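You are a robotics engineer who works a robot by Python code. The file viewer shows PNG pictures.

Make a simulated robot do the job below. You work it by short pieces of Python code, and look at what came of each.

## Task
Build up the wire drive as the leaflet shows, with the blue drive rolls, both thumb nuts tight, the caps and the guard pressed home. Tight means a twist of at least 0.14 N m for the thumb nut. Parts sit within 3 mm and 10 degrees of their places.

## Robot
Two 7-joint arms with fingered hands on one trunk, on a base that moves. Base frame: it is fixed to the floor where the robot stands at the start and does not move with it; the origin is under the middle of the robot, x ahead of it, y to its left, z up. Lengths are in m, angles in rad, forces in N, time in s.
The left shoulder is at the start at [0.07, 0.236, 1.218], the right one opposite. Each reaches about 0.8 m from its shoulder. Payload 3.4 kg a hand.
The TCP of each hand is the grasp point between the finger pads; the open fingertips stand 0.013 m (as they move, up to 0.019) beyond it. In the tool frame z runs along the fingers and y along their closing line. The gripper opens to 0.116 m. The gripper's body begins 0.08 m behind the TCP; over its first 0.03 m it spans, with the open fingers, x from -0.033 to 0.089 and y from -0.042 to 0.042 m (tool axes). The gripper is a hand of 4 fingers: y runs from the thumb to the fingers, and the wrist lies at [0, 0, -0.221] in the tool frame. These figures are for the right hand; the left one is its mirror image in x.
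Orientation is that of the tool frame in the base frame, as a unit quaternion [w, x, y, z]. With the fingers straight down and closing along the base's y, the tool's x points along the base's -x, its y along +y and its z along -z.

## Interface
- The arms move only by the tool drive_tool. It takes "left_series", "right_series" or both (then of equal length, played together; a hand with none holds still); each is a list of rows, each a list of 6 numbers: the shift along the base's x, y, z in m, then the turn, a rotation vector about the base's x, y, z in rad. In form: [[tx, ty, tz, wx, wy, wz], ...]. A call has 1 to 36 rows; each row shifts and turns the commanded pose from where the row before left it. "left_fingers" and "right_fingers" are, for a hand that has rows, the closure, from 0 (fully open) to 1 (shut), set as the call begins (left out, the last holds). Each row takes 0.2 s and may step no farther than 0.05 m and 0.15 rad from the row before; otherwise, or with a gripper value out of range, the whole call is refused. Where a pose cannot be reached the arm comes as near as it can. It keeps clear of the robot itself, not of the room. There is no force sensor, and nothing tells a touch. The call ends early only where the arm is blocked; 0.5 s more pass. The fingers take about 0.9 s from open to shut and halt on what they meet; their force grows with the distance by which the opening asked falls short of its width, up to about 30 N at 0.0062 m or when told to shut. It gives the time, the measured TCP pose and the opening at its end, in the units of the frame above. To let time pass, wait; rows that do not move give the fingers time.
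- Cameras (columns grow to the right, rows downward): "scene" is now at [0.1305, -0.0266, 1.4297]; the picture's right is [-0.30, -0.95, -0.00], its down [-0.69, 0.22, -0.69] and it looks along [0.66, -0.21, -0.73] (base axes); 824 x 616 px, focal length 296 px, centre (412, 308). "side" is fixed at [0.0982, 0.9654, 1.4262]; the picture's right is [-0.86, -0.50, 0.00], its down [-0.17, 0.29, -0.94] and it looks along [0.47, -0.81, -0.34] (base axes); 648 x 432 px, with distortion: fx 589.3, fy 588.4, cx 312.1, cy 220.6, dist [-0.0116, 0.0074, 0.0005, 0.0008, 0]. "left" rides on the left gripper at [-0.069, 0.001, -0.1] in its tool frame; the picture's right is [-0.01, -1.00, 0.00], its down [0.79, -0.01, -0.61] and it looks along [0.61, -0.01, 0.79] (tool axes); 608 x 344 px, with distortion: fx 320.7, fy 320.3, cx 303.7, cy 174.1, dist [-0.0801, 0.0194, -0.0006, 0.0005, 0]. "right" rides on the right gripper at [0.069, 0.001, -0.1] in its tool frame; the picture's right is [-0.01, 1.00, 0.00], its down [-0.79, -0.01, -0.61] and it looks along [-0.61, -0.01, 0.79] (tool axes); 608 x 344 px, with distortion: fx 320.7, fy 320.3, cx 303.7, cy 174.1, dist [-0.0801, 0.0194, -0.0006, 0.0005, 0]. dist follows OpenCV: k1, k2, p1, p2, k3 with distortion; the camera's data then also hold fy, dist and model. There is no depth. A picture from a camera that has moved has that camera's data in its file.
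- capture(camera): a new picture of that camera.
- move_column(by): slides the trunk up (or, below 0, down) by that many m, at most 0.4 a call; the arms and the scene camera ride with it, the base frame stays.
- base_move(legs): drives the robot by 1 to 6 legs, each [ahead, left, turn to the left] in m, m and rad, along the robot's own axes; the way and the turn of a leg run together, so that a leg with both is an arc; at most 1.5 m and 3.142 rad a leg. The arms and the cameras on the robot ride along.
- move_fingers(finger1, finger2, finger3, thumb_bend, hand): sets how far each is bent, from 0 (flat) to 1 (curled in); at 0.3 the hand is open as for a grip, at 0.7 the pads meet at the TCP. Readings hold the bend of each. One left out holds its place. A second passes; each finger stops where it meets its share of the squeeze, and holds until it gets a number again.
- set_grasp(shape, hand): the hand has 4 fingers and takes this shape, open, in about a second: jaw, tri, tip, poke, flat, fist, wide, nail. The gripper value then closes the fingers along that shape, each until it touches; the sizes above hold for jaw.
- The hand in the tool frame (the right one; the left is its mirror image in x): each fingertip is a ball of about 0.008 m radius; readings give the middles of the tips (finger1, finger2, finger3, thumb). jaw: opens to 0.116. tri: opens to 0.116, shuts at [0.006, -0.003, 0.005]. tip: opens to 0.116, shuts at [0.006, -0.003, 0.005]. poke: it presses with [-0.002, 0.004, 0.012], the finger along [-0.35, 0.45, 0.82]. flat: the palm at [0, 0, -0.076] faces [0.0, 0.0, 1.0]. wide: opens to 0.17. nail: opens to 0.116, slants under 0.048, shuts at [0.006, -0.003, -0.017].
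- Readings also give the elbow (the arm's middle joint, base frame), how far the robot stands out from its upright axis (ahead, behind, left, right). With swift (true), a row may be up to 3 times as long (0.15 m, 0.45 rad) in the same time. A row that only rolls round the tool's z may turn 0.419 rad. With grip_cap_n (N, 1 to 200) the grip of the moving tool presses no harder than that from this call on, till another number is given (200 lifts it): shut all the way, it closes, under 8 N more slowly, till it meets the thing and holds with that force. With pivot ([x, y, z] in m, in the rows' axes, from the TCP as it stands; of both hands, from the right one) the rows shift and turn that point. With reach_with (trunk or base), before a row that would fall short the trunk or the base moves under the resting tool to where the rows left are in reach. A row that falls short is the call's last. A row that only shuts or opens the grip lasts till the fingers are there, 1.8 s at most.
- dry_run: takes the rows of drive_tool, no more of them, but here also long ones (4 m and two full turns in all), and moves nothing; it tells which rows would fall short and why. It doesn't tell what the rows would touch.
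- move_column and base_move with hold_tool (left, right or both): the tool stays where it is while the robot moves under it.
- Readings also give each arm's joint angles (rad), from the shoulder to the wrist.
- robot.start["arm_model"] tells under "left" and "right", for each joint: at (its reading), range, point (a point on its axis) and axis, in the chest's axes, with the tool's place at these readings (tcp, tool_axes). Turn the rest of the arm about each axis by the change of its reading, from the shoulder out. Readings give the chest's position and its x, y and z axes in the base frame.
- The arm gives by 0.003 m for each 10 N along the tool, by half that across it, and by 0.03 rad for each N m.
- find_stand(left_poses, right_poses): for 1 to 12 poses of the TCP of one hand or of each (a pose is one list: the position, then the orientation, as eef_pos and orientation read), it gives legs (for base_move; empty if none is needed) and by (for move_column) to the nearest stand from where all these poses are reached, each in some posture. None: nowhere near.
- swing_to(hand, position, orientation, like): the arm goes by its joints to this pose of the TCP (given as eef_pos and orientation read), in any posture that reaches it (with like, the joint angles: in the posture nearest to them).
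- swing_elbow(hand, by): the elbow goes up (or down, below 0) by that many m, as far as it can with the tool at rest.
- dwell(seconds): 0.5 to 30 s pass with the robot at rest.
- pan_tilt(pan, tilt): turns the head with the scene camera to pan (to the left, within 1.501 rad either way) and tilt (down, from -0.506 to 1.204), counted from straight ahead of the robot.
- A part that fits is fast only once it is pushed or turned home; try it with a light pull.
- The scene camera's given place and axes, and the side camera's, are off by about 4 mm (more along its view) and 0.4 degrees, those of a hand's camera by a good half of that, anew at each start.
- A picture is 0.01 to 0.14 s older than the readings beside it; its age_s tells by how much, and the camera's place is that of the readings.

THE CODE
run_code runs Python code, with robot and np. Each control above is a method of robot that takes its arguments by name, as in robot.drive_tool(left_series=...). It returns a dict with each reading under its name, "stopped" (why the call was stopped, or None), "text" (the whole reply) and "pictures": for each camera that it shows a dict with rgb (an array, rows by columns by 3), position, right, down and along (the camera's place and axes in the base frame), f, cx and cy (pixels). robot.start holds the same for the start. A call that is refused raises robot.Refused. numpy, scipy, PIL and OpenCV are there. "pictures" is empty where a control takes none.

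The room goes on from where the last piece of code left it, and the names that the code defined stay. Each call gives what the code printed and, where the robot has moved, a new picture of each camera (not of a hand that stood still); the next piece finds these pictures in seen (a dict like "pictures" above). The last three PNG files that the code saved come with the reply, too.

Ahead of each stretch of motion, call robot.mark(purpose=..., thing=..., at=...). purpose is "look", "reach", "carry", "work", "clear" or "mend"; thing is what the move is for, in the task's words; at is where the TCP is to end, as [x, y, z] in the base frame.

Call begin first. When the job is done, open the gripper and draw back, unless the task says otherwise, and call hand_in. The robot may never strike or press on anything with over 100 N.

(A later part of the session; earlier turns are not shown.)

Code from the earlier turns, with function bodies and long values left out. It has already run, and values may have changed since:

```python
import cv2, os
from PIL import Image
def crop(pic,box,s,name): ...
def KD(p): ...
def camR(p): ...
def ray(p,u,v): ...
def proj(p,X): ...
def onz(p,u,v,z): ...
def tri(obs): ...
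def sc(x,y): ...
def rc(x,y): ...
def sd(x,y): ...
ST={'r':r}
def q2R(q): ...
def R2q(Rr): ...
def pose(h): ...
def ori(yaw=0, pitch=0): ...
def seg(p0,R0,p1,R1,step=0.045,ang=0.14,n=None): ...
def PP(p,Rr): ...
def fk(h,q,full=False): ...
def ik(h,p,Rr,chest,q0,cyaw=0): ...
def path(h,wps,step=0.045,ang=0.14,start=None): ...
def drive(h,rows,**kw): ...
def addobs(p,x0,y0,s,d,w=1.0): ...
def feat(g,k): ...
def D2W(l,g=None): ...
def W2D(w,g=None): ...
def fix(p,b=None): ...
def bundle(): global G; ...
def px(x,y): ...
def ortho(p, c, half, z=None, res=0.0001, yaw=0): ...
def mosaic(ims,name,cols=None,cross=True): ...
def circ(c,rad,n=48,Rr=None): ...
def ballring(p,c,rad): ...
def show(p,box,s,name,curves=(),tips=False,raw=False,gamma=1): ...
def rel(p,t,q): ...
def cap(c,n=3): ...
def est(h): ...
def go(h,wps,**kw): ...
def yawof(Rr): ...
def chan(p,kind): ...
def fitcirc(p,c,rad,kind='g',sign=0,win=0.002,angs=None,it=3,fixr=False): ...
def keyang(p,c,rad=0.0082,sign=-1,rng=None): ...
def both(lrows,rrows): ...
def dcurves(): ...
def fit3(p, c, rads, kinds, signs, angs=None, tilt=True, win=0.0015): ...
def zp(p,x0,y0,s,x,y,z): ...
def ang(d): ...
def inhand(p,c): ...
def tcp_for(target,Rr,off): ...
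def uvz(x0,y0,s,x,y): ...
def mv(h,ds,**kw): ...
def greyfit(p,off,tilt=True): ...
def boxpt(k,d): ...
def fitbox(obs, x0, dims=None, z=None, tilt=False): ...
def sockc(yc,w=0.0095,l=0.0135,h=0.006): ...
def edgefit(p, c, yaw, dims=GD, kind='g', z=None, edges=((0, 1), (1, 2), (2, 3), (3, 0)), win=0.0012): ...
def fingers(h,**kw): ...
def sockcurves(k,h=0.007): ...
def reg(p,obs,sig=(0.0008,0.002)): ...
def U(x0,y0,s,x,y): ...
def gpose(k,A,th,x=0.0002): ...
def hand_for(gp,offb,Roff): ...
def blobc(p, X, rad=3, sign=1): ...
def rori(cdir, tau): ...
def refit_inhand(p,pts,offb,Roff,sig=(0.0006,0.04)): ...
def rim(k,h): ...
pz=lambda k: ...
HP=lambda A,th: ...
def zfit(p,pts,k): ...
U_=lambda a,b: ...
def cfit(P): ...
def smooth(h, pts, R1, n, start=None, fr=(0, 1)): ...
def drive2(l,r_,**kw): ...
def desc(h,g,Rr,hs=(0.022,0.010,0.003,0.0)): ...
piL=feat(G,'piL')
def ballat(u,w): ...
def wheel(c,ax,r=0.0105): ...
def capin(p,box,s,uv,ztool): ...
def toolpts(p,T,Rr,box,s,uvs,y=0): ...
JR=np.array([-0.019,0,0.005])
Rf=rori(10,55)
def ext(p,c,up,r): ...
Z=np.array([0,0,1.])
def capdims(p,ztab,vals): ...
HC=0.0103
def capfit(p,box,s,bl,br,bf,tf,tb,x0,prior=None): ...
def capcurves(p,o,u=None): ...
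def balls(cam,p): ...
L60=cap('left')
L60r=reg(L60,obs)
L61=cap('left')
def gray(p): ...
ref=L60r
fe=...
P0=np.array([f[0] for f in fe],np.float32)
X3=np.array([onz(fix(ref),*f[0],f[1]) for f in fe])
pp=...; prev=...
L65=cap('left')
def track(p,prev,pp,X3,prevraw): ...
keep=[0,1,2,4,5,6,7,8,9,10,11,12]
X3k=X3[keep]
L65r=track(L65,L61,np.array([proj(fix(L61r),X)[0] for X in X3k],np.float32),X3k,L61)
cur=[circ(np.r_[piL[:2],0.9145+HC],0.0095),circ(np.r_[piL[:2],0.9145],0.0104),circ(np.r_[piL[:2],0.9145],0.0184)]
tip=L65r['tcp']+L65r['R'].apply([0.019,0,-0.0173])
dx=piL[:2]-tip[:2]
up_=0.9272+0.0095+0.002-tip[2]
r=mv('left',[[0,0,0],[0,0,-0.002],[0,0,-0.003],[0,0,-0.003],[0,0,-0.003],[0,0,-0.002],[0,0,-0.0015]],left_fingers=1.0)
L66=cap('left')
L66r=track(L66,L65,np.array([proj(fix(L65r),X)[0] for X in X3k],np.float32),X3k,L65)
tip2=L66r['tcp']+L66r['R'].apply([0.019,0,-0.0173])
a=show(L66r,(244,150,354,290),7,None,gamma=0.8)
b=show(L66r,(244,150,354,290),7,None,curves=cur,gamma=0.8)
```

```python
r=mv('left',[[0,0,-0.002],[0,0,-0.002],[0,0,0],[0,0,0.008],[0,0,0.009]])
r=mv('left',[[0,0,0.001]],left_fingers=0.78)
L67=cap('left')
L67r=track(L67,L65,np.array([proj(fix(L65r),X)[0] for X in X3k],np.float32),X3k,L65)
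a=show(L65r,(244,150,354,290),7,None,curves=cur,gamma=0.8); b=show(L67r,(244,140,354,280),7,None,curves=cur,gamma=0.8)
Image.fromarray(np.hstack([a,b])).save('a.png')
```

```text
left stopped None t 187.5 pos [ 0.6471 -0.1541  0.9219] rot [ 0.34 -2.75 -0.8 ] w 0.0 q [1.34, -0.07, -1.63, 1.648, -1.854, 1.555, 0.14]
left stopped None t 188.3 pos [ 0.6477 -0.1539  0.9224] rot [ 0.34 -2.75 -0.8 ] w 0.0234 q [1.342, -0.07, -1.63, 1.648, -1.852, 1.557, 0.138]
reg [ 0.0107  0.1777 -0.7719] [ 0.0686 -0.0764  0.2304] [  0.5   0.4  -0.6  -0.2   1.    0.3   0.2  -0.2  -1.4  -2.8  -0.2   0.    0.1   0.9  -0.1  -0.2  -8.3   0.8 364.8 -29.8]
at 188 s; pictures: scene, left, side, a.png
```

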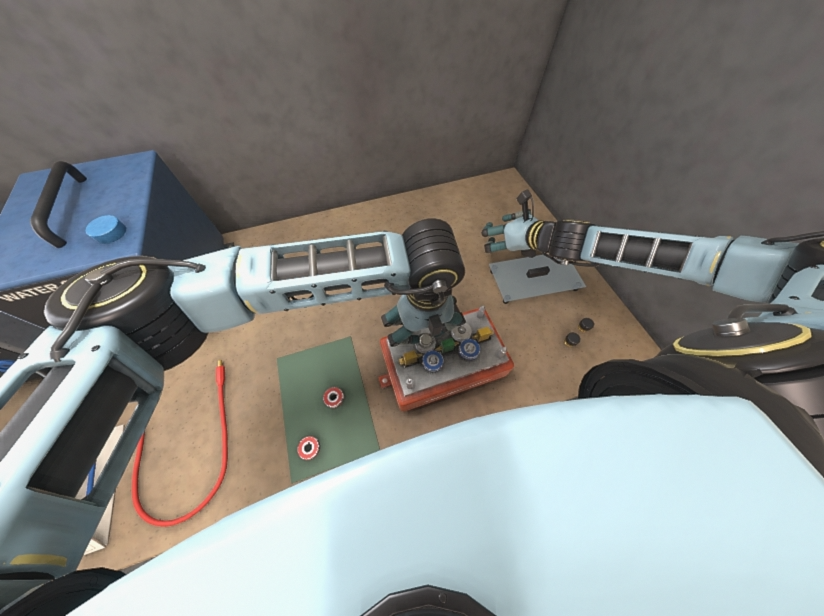

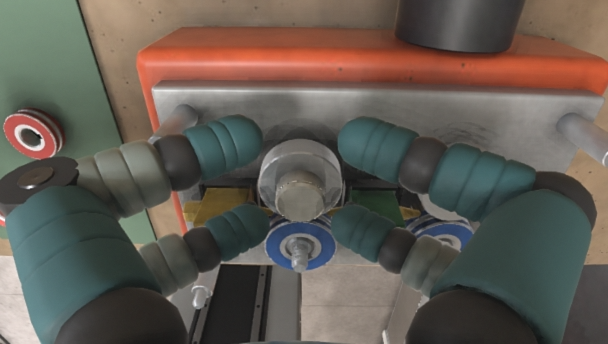

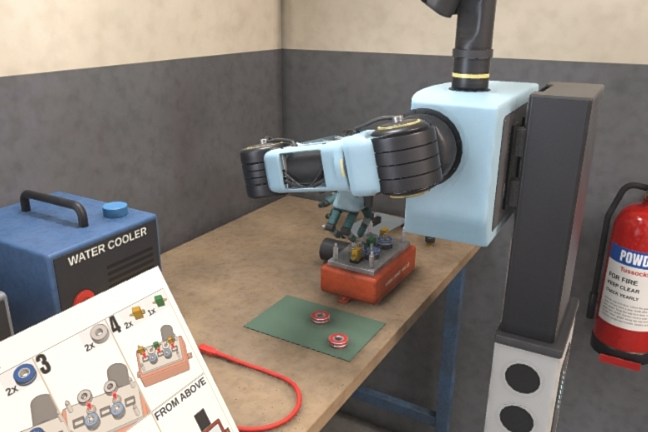

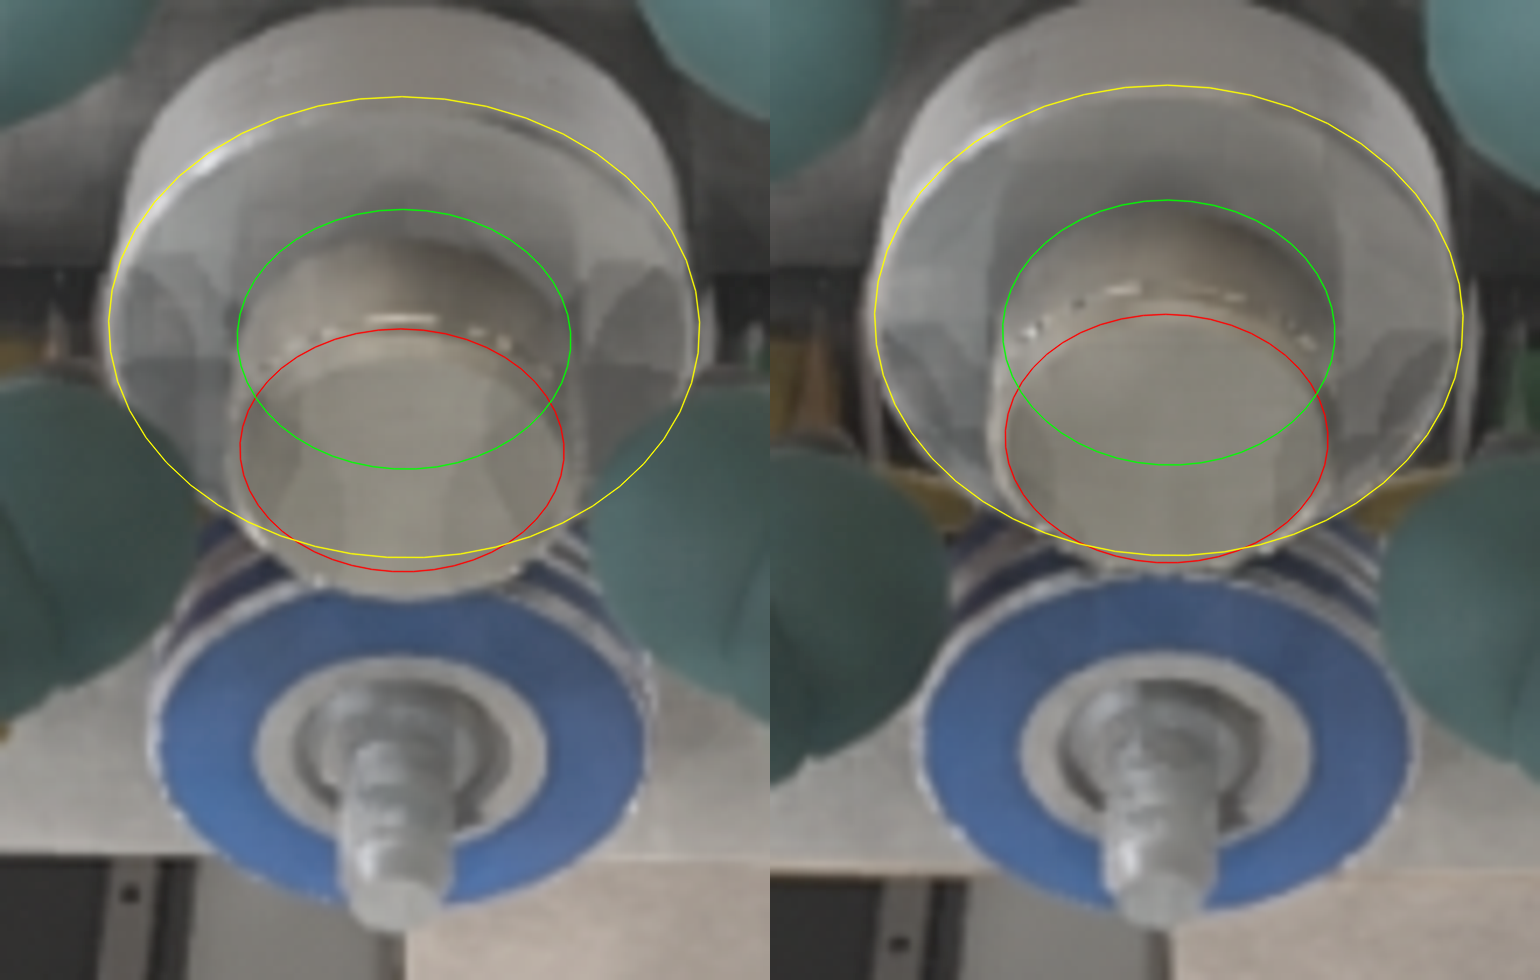

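```python
Rpark=ori(78,-15); park=np.array([0.68,0.04,0.96])
rL,QL=smooth('left',[(0.652,-0.14,0.96),(0.668,-0.05,0.975),park],Rpark,13,fr=(0.15,1))
print(QL[:5])
robot.mark(purpose='clear',thing='white cap (left)',at=list(map(float,park)))
r=drive('left',rL[:2]+rL[2:],left_fingers=0.62)
L68=cap('left')
robot.mark(purpose='mend',thing='white cap (right)',at=[0.868,-0.433,0.846])
r=fingers('right',finger2=0.585,finger3=0.585)
R60=cap('right')
show(R60,(184,100,424,290),4.5,'a.png',tips=True,gamma=0.8)
show(L68,(154,150,454,344),4,'b.png',gamma=0.9)
```

```text
left max step 0.02466262999158087 0.15965623534481374
[[ 0.6481 -0.1543  0.923 ]
 [ 0.649  -0.1514  0.9343]
 [ 0.6503 -0.147   0.9477]
 [ 0.6522 -0.1392  0.9609]
 [ 0.6549 -0.1261  0.9709]]
Traceback (most recent call last):
  File "code131", line 5, in <module>
    r=drive('left',rL[:2]+rL[2:],left_fingers=0.62)
  File "code6", line 4, in drive
    r=robot.drive_tool(**{h+'_series':rows},**kw); ST['r']=r
Refused: row 6 steps farther than a row can; nothing moved
at 188 s; pictures: scene, side
```

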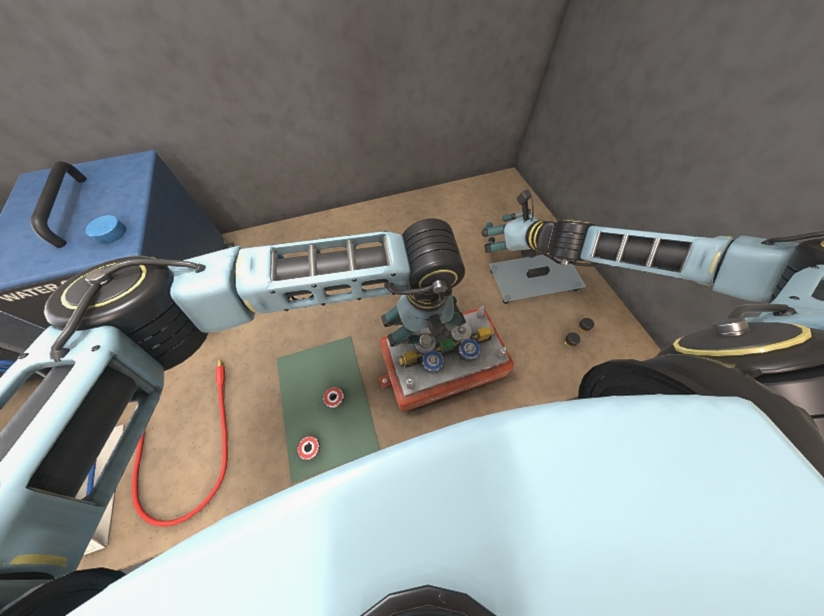

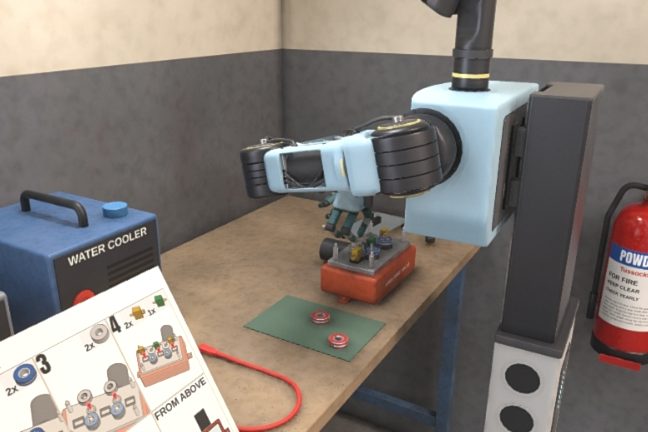

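```python
rL,QL=smooth('left',[(0.652,-0.14,0.96),(0.668,-0.05,0.975),park],Rpark,15,fr=(0.15,1))
robot.mark(purpose='clear',thing='white cap (left)',at=list(map(float,park)))
r=drive('left',rL,left_fingers=0.64)
L68=cap('left')
robot.mark(purpose='mend',thing='white cap (right)',at=[0.868,-0.433,0.846])
r=fingers('right',finger2=0.585,finger3=0.585)
R60=cap('right')
show(R60,(184,100,424,290),4.5,'a.png',tips=True,gamma=0.8)
show(L68,(154,150,454,344),4,'b.png',gamma=0.9)
```

```text
left max step 0.02140139518420857 0.13841587087457513
left stopped None t 191.9 pos [0.6797 0.0393 0.9584] rot [-10.18  12.41  77.34] w 0.0414 q [1.173, 0.827, -1.326, 2.18, -1.707, 1.445, 1.087]
right t 193.2 None bend [0.63, 0.65, 0.65, 0.48] [[0.0191, 0.0239, -0.0168], [-0.0192, 0.0205, -0.014], [-0.0192, -0.0214, -0.0135], [0.0195, -0.0239, -0.0174]] [0.869, -0.4325, 0.874]
at 193 s; pictures: scene, left, side, a.png, b.png
```

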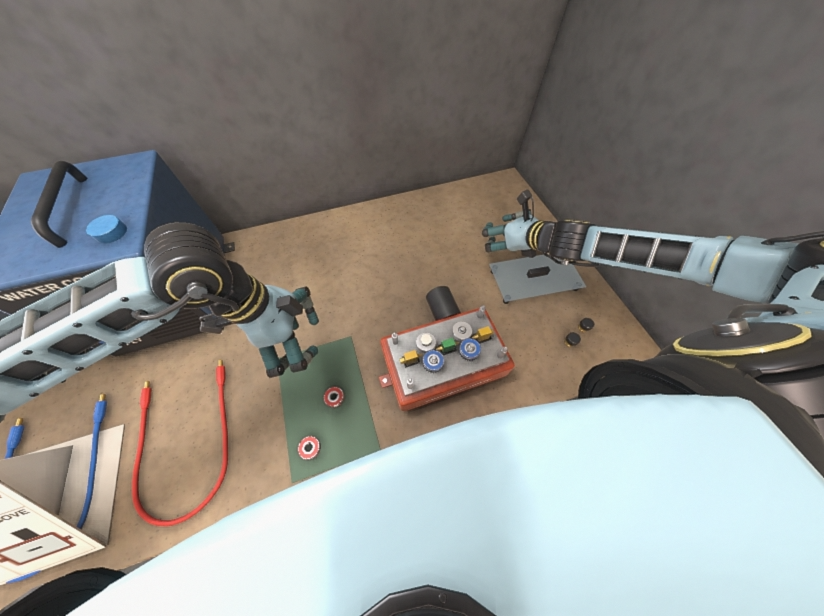

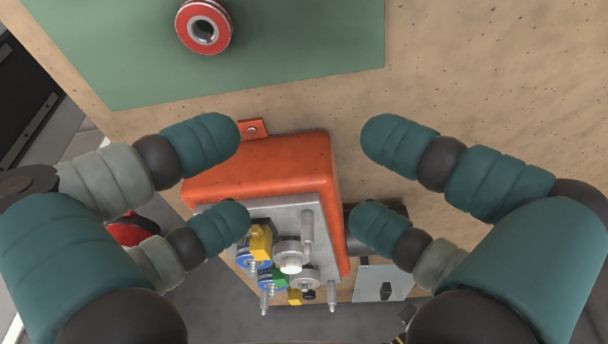

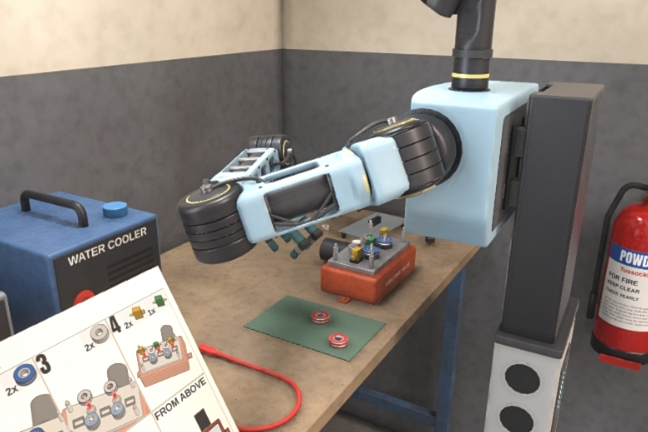

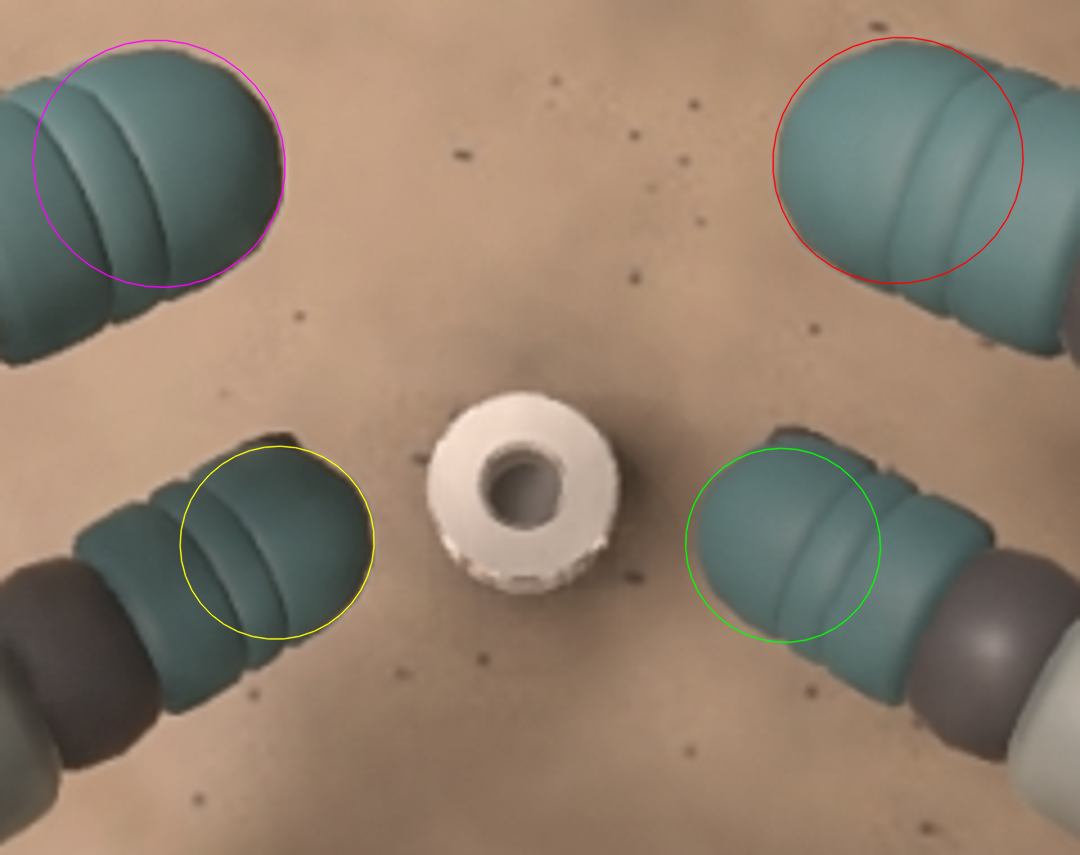

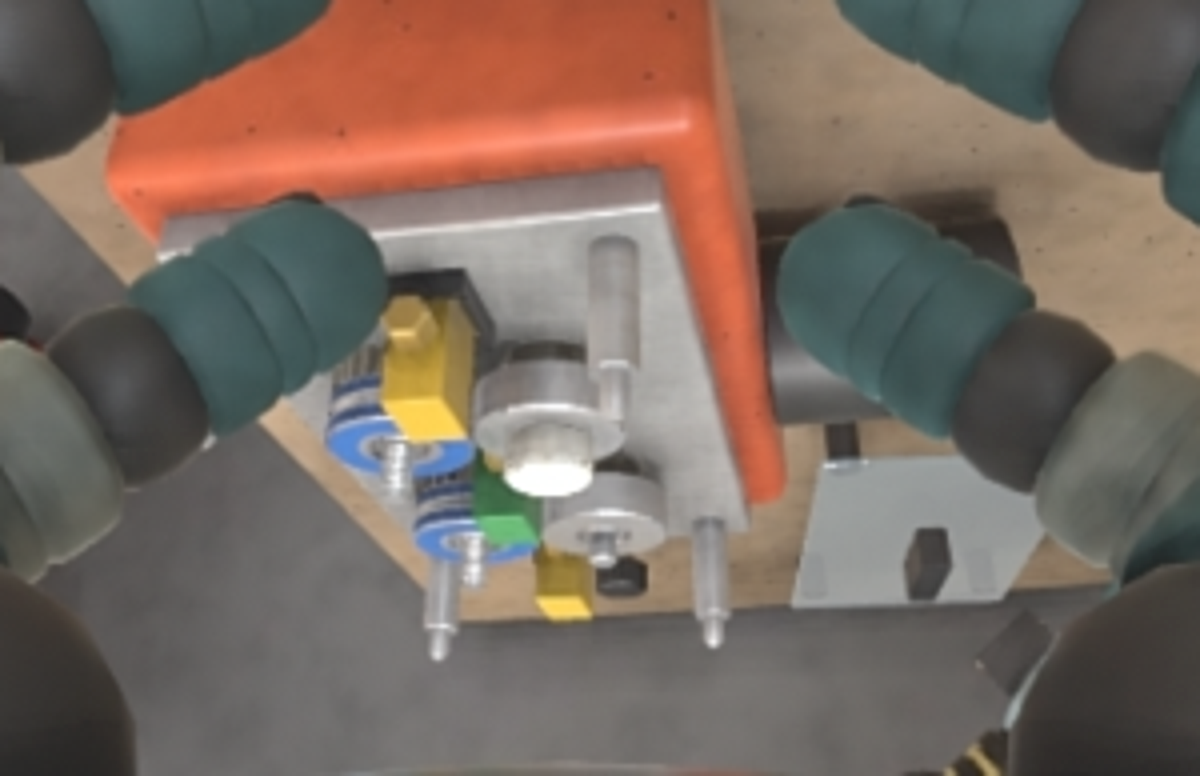

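```python
cU=zp(R60,184,100,4.5,523.5,487,0.8212+0.0103); print(cU, np.linalg.norm(zp(R60,184,100,4.5,427,487,0.8315)-zp(R60,184,100,4.5,620,487,0.8315)))
g=np.r_[cU[:2],0.8292]-Rf.apply(JR)
p0,R0=est('right'); print(g-p0)
rows=path('right',[(g+[0,0,0.012],Rf,0.008)],start=(p0,R0))
r=drive('right',rows,grip_cap_n=12)
print(r['right_fingertips'],r['right_bend'])
R61=cap('right')
show(R61,(184,100,424,290),4.5,'a.png',tips=True,gamma=0.8)
```

```text
[ 0.8591 -0.4325  0.8315] 0.020856099771829867
[-0.0041  0.0009 -0.026 ]
right stopped None t 194.3 pos [ 0.8648 -0.431   0.8611] rot [  78.85    7.03 -151.37] w 0.0327 q [0.23, 1.325, -0.801, 1.728, -2.885, 0.208, -0.518]
[[0.0191, 0.0239, -0.0168], [-0.0185, 0.0138, -0.0093], [-0.0195, -0.0152, -0.0102], [0.0195, -0.0239, -0.0174]] [0.63, 0.7, 0.7, 0.48]
at 194 s; pictures: scene, right, side, a.png
```

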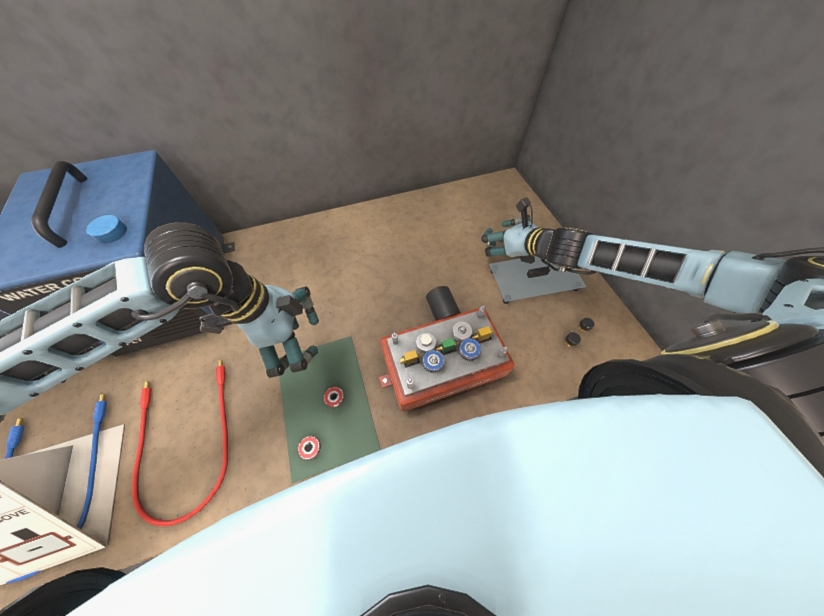

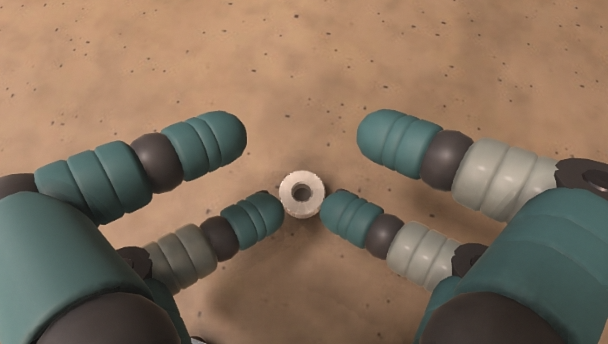

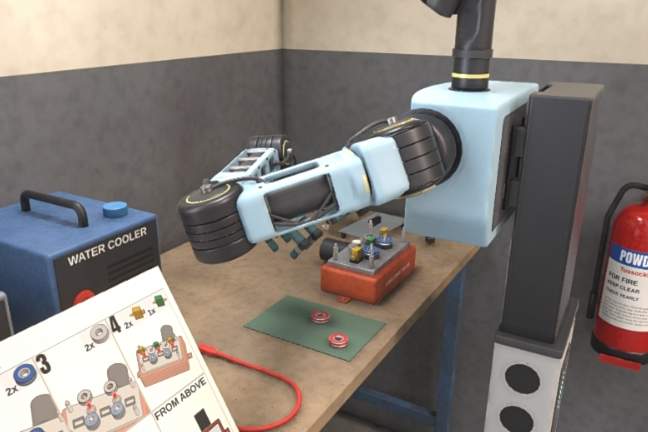

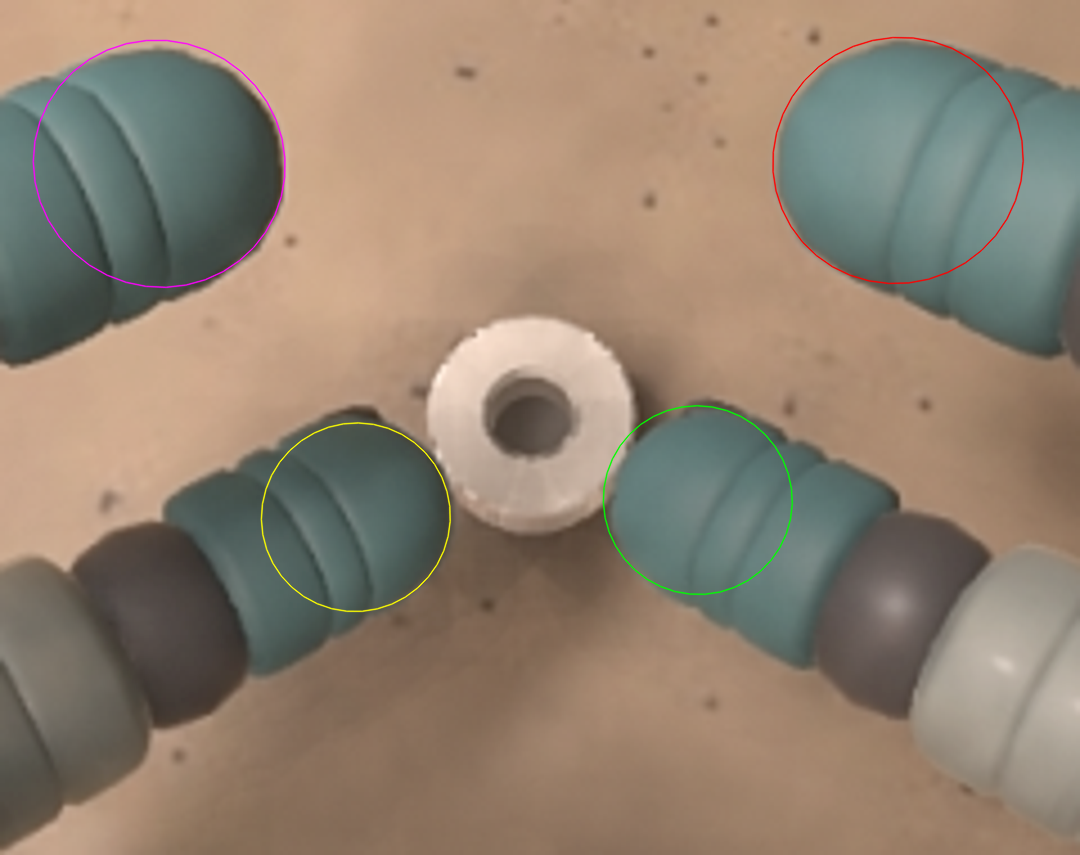

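```python
r=robot.dwell(seconds=1.5); ST['r']=r
print(r['time'],r['right_fingertips'],r['right_bend'])
R62=cap('right')
show(R62,(184,100,424,290),4.5,'a.png',tips=True,gamma=0.8)
```

```text
195.8 [[0.0191, 0.0239, -0.0168], [-0.019, 0.0126, -0.0037], [-0.0195, -0.0135, -0.0042], [0.0195, -0.0239, -0.0174]] [0.63, 0.69, 0.69, 0.48]
at 196 s; pictures: scene, side, a.png
```

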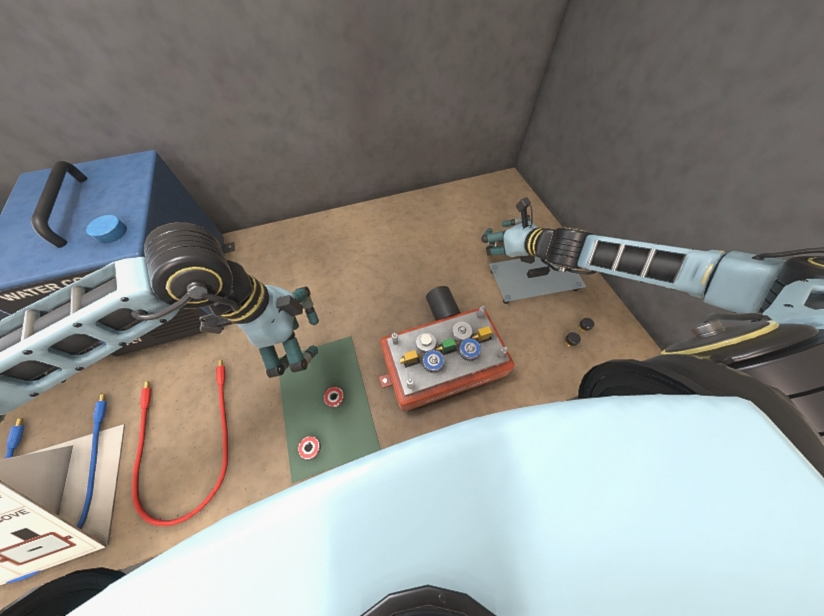

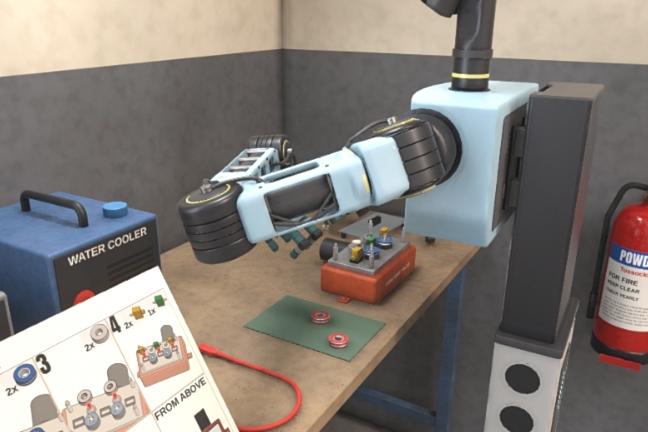

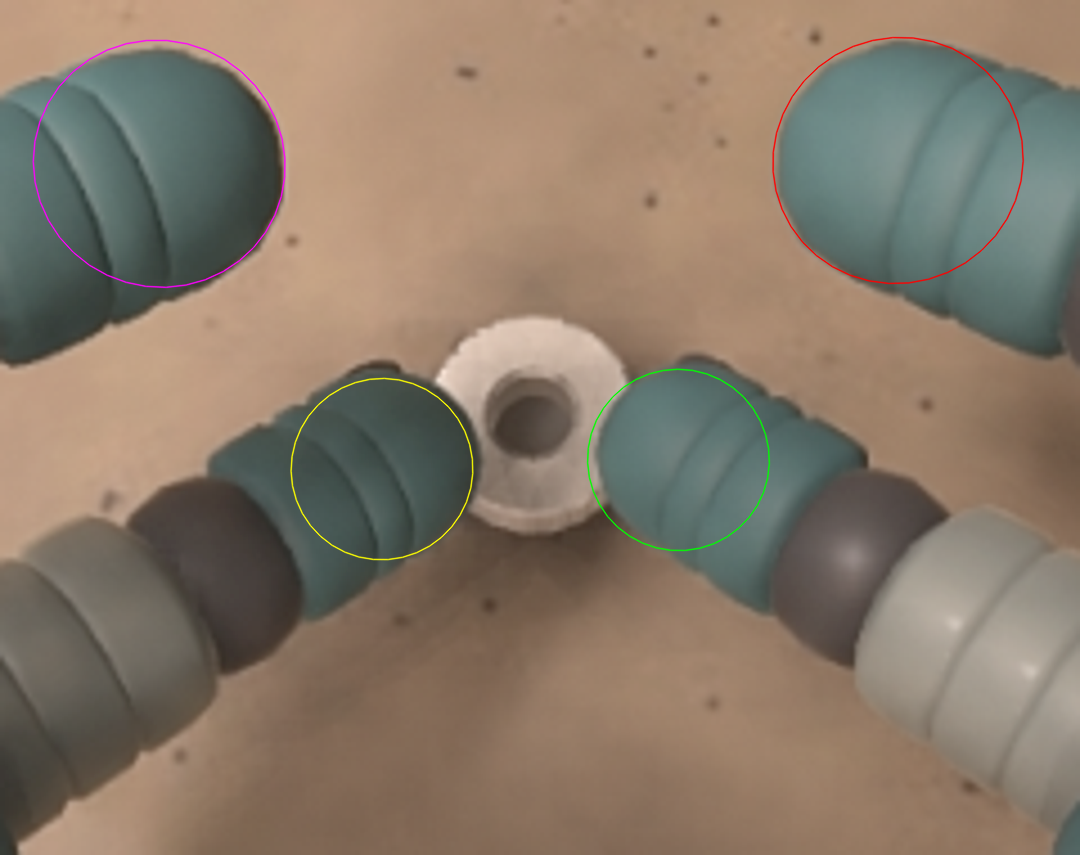

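```python
r=fingers('right',finger2=0.585,finger3=0.585)
```

```text
right t 197.2 None bend [0.63, 0.6, 0.61, 0.48] [[0.0191, 0.0239, -0.0168], [-0.019, 0.0232, 0.0027], [-0.0191, -0.0219, 0.003], [0.0195, -0.0239, -0.0174]] [0.8647, -0.4309, 0.861]
at 197 s; pictures: scene, side
```

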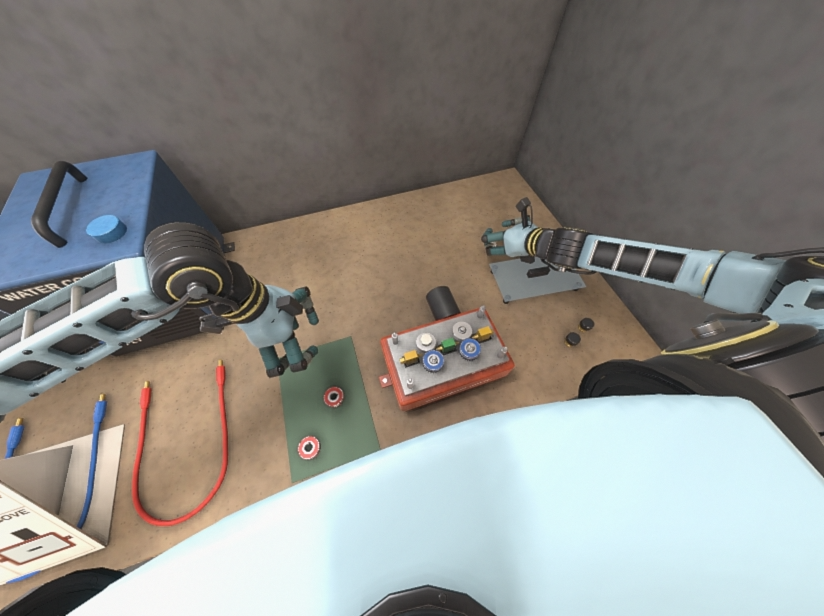

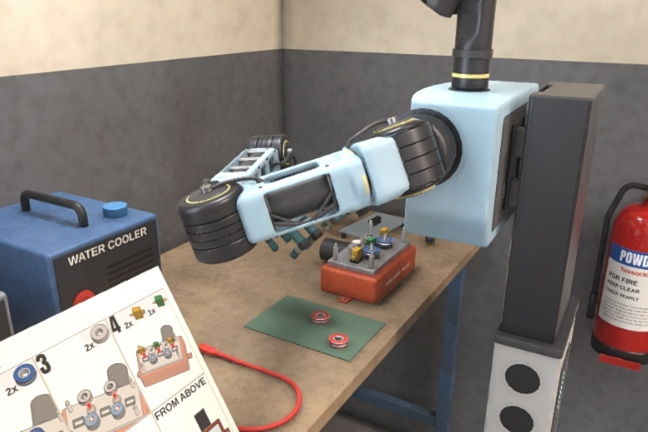

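```python
R63=cap('right')
cU=zp(R63,184,100,4.5,531,412,0.8212+0.0103); print(cU)
g=np.r_[cU[:2],0.8292]-Rf.apply(JR)
p0,R0=est('right'); print(g-p0)
r=drive('right',desc('right',g,Rf,hs=(0.007,0.003,0.0)),grip_cap_n=4)
R64=cap('right'); print(R64['tips'],[ (R64['tcp']+R64['R'].apply(t)) for t in R64['tips']])
show(R64,(214,120,394,250),5.5,'a.png',tips=True,gamma=0.8,curves=[circ(cU,0.0104)])
```

```text
[ 0.8598 -0.4314  0.8315]
[ 0.0014  0.0007 -0.0136]
right stopped None t 198.3 pos [ 0.8659 -0.431   0.848 ] rot [  79.      6.87 -151.82] w 0.0327 q [0.136, 1.257, -0.688, 1.693, -2.806, 0.215, -0.661]
[[ 0.0191  0.0239 -0.0168]
 [-0.0191  0.0265  0.0052]
 [-0.0193 -0.0252  0.0043]
 [ 0.0195 -0.0239 -0.0174]] [array([ 0.8671, -0.4543,  0.8726]), array([ 0.8637, -0.4575,  0.8287]), array([ 0.8541, -0.4067,  0.8291]), array([ 0.8587, -0.4072,  0.8733])]
at 198 s; pictures: scene, right, side, a.png
```

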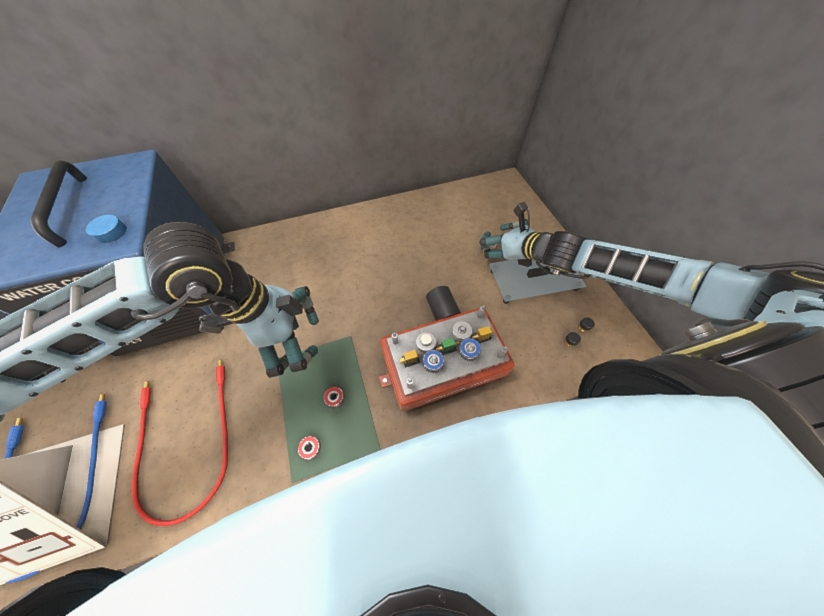

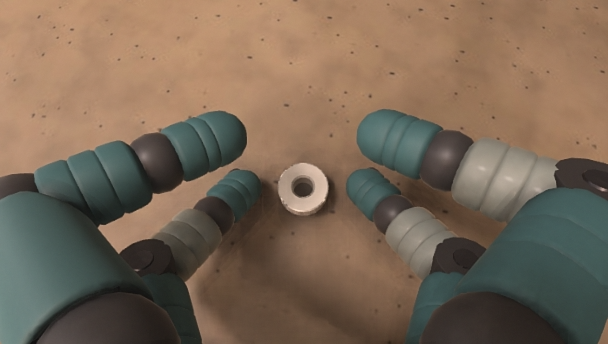

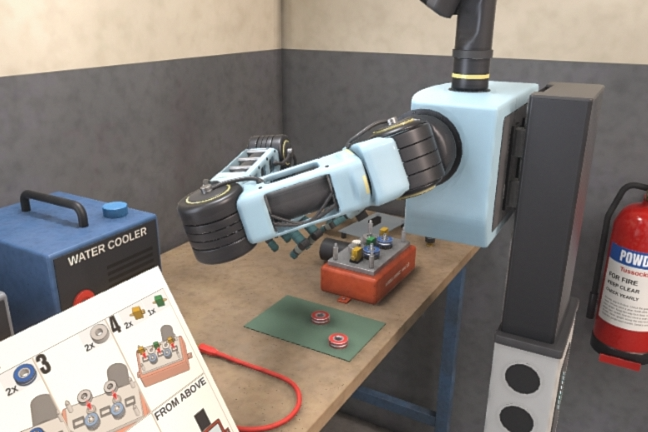

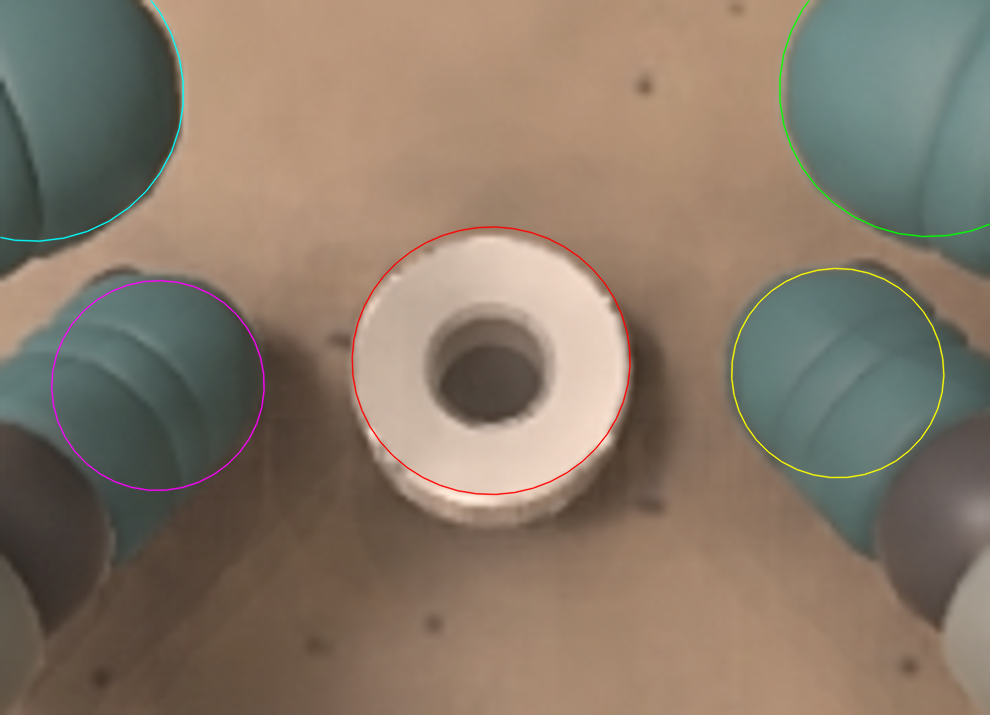

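```python
r=fingers('right',finger2=0.66,finger3=0.66)
t=np.array(r['right_fingertips'])
if t[1,1]-t[2,1]>0.0375:
    ST['r']=robot.dwell(seconds=0.5); print(ST['r']['right_fingertips'])
R65=cap('right')
show(R65,(214,120,394,250),5.5,'a.png',tips=True,gamma=0.8,curves=[circ(cU,0.0104)])
def fliprows(p0,n=14):
    pin0=p0['tcp']+p0['R'].apply(JR); P=[(p0['tcp'],p0['R'])]
    P.append((pin0+[0,0,0.005]-Rf.apply(JR),Rf))
    for i in range(1,n+1):
        s=i/n; Rr=rori(10+70*s,55-85*s); z=pin0[2]+0.005+0.008*np.sin(np.pi*min(1,s*1.0))**0.5 if i<n else pin0[2]+0.007
        P.append((np.r_[pin0[:2],z]-Rr.apply(JR),Rr))
    return [list(map(float,np.r_[b[0]-a[0],(b[1]*a[1].inv()).as_rotvec()])) for a,b in zip(P[:-1],P[1:])]
fr=fliprows(R65); print(max(np.linalg.norm(x[3:]) for x in fr)); print(robot.dry_run(right_series=fr)['text'][:400])
```

```text
right t 199.6 None bend [0.63, 0.6, 0.6, 0.48] [[0.0191, 0.0239, -0.0168], [-0.0196, 0.0231, 0.0039], [-0.0189, -0.0231, 0.0037], [0.0195, -0.0239, -0.0174]] [0.866, -0.4309, 0.8479]
[[0.0191, 0.0239, -0.0168], [-0.0188, 0.0221, 0.0038], [-0.0186, -0.0215, 0.004], [0.0195, -0.0239, -0.0174]]
0.13724863976033266
every row is in reach
right fingertips at the last pose, as now bent (base frame): [[0.891, -0.393, 0.836], [0.881, -0.435, 0.836], [0.838, -0.428, 0.836], [0.843, -0.385, 0.836]]
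at 200 s; pictures: scene, side, a.png
```

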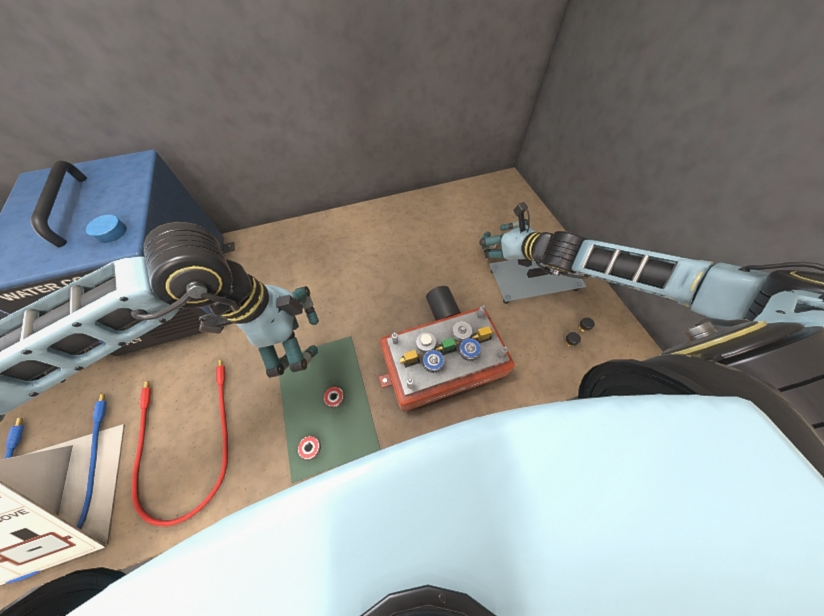

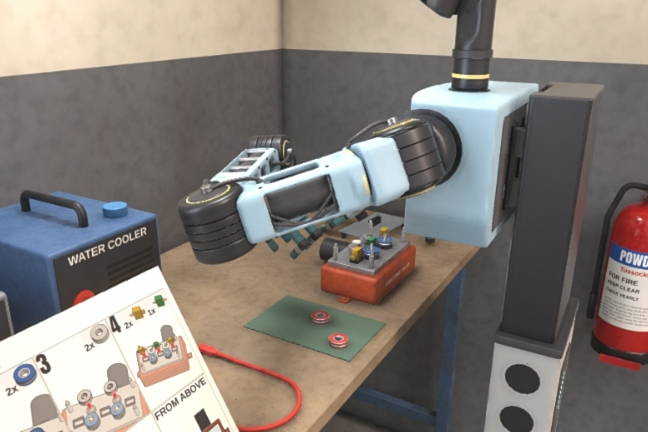

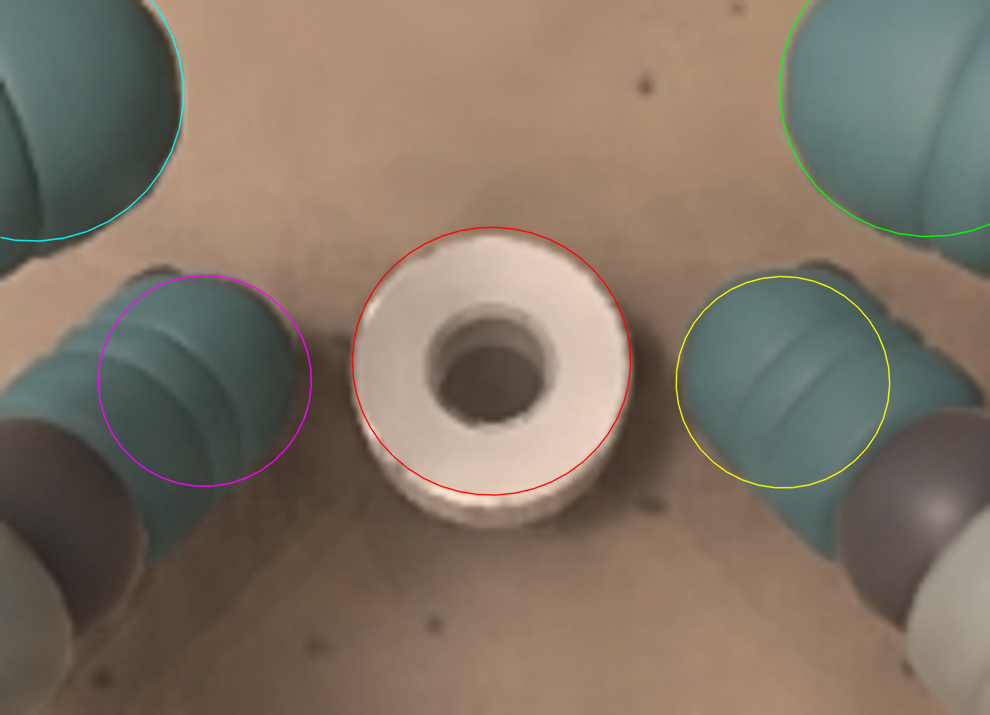

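```python
ST['r']=robot.dwell(seconds=2.0); print(ST['r']['time'],ST['r']['right_fingertips'])
R66=cap('right')
show(R66,(214,120,394,250),5.5,'a.png',tips=True,gamma=0.8,curves=[circ(cU,0.0104)])
```

```text
202.1 [[0.0191, 0.0239, -0.0168], [-0.0189, 0.018, 0.0046], [-0.0194, -0.0185, 0.0045], [0.0195, -0.0239, -0.0174]]
at 202 s; pictures: scene, side, a.png
```

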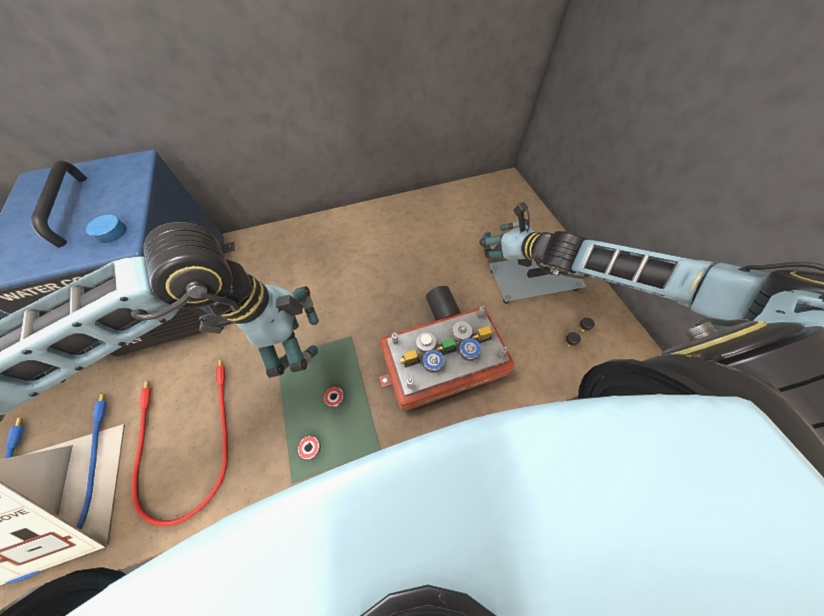

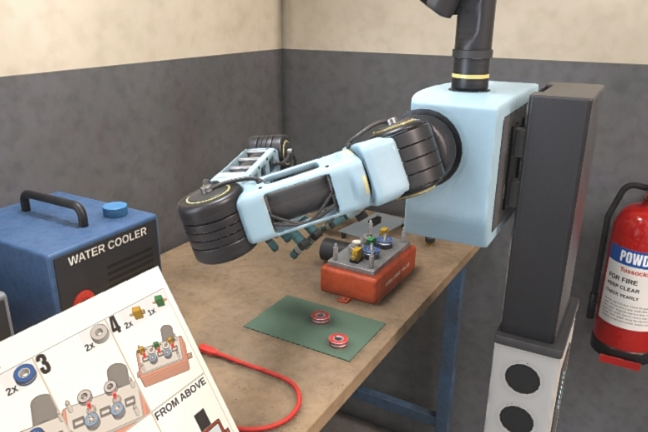

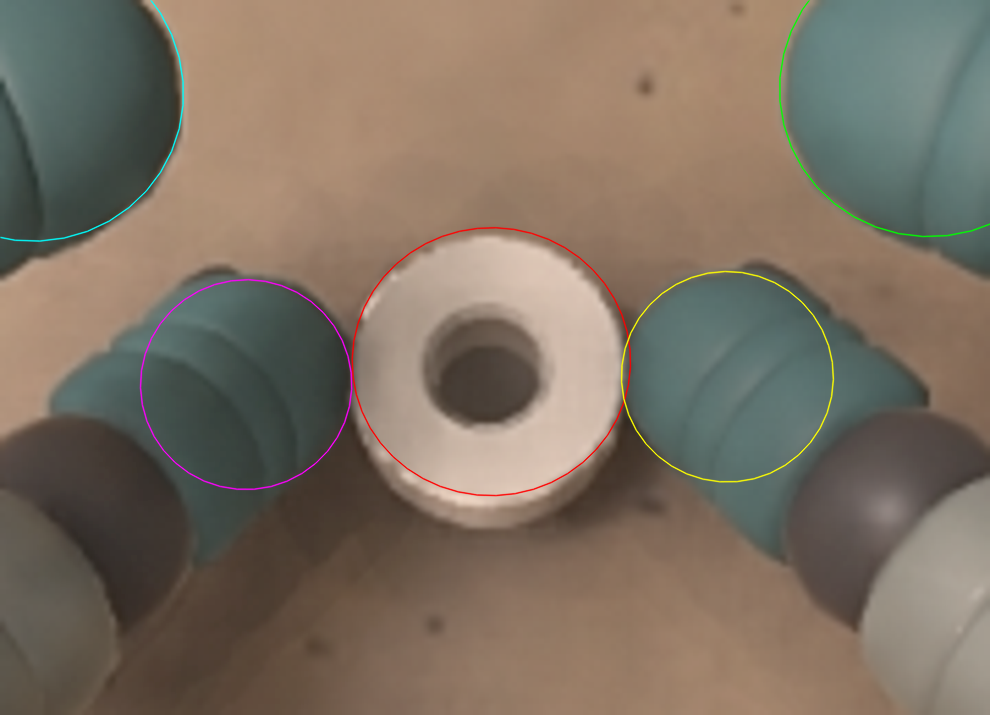

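```python
fr=[[0.0]*6]+fliprows(R66)
r=drive('right',fr)
R67=cap('right'); print(R67['tips'],[ (R67['tcp']+R67['R'].apply(t)) for t in R67['tips']])
show(R67,(214,120,394,250),5.5,'a.png',tips=True,gamma=0.8)
```

```text
right stopped None t 206.0 pos [ 0.8643 -0.411   0.8304] rot [-25.79 -21.71 -97.25] w 0.0327 q [1.222, 0.616, -1.634, 1.061, -2.105, 1.538, -2.409]
[[ 0.0191  0.0239 -0.0168]
 [-0.0186  0.0172  0.0059]
 [-0.0191 -0.0166  0.0054]
 [ 0.0195 -0.0239 -0.0174]] [array([ 0.8917, -0.3915,  0.8358]), array([ 0.8777, -0.4338,  0.8348]), array([ 0.8444, -0.4283,  0.8355]), array([ 0.8447, -0.3829,  0.8362])]
at 206 s; pictures: scene, right, side, a.png
```

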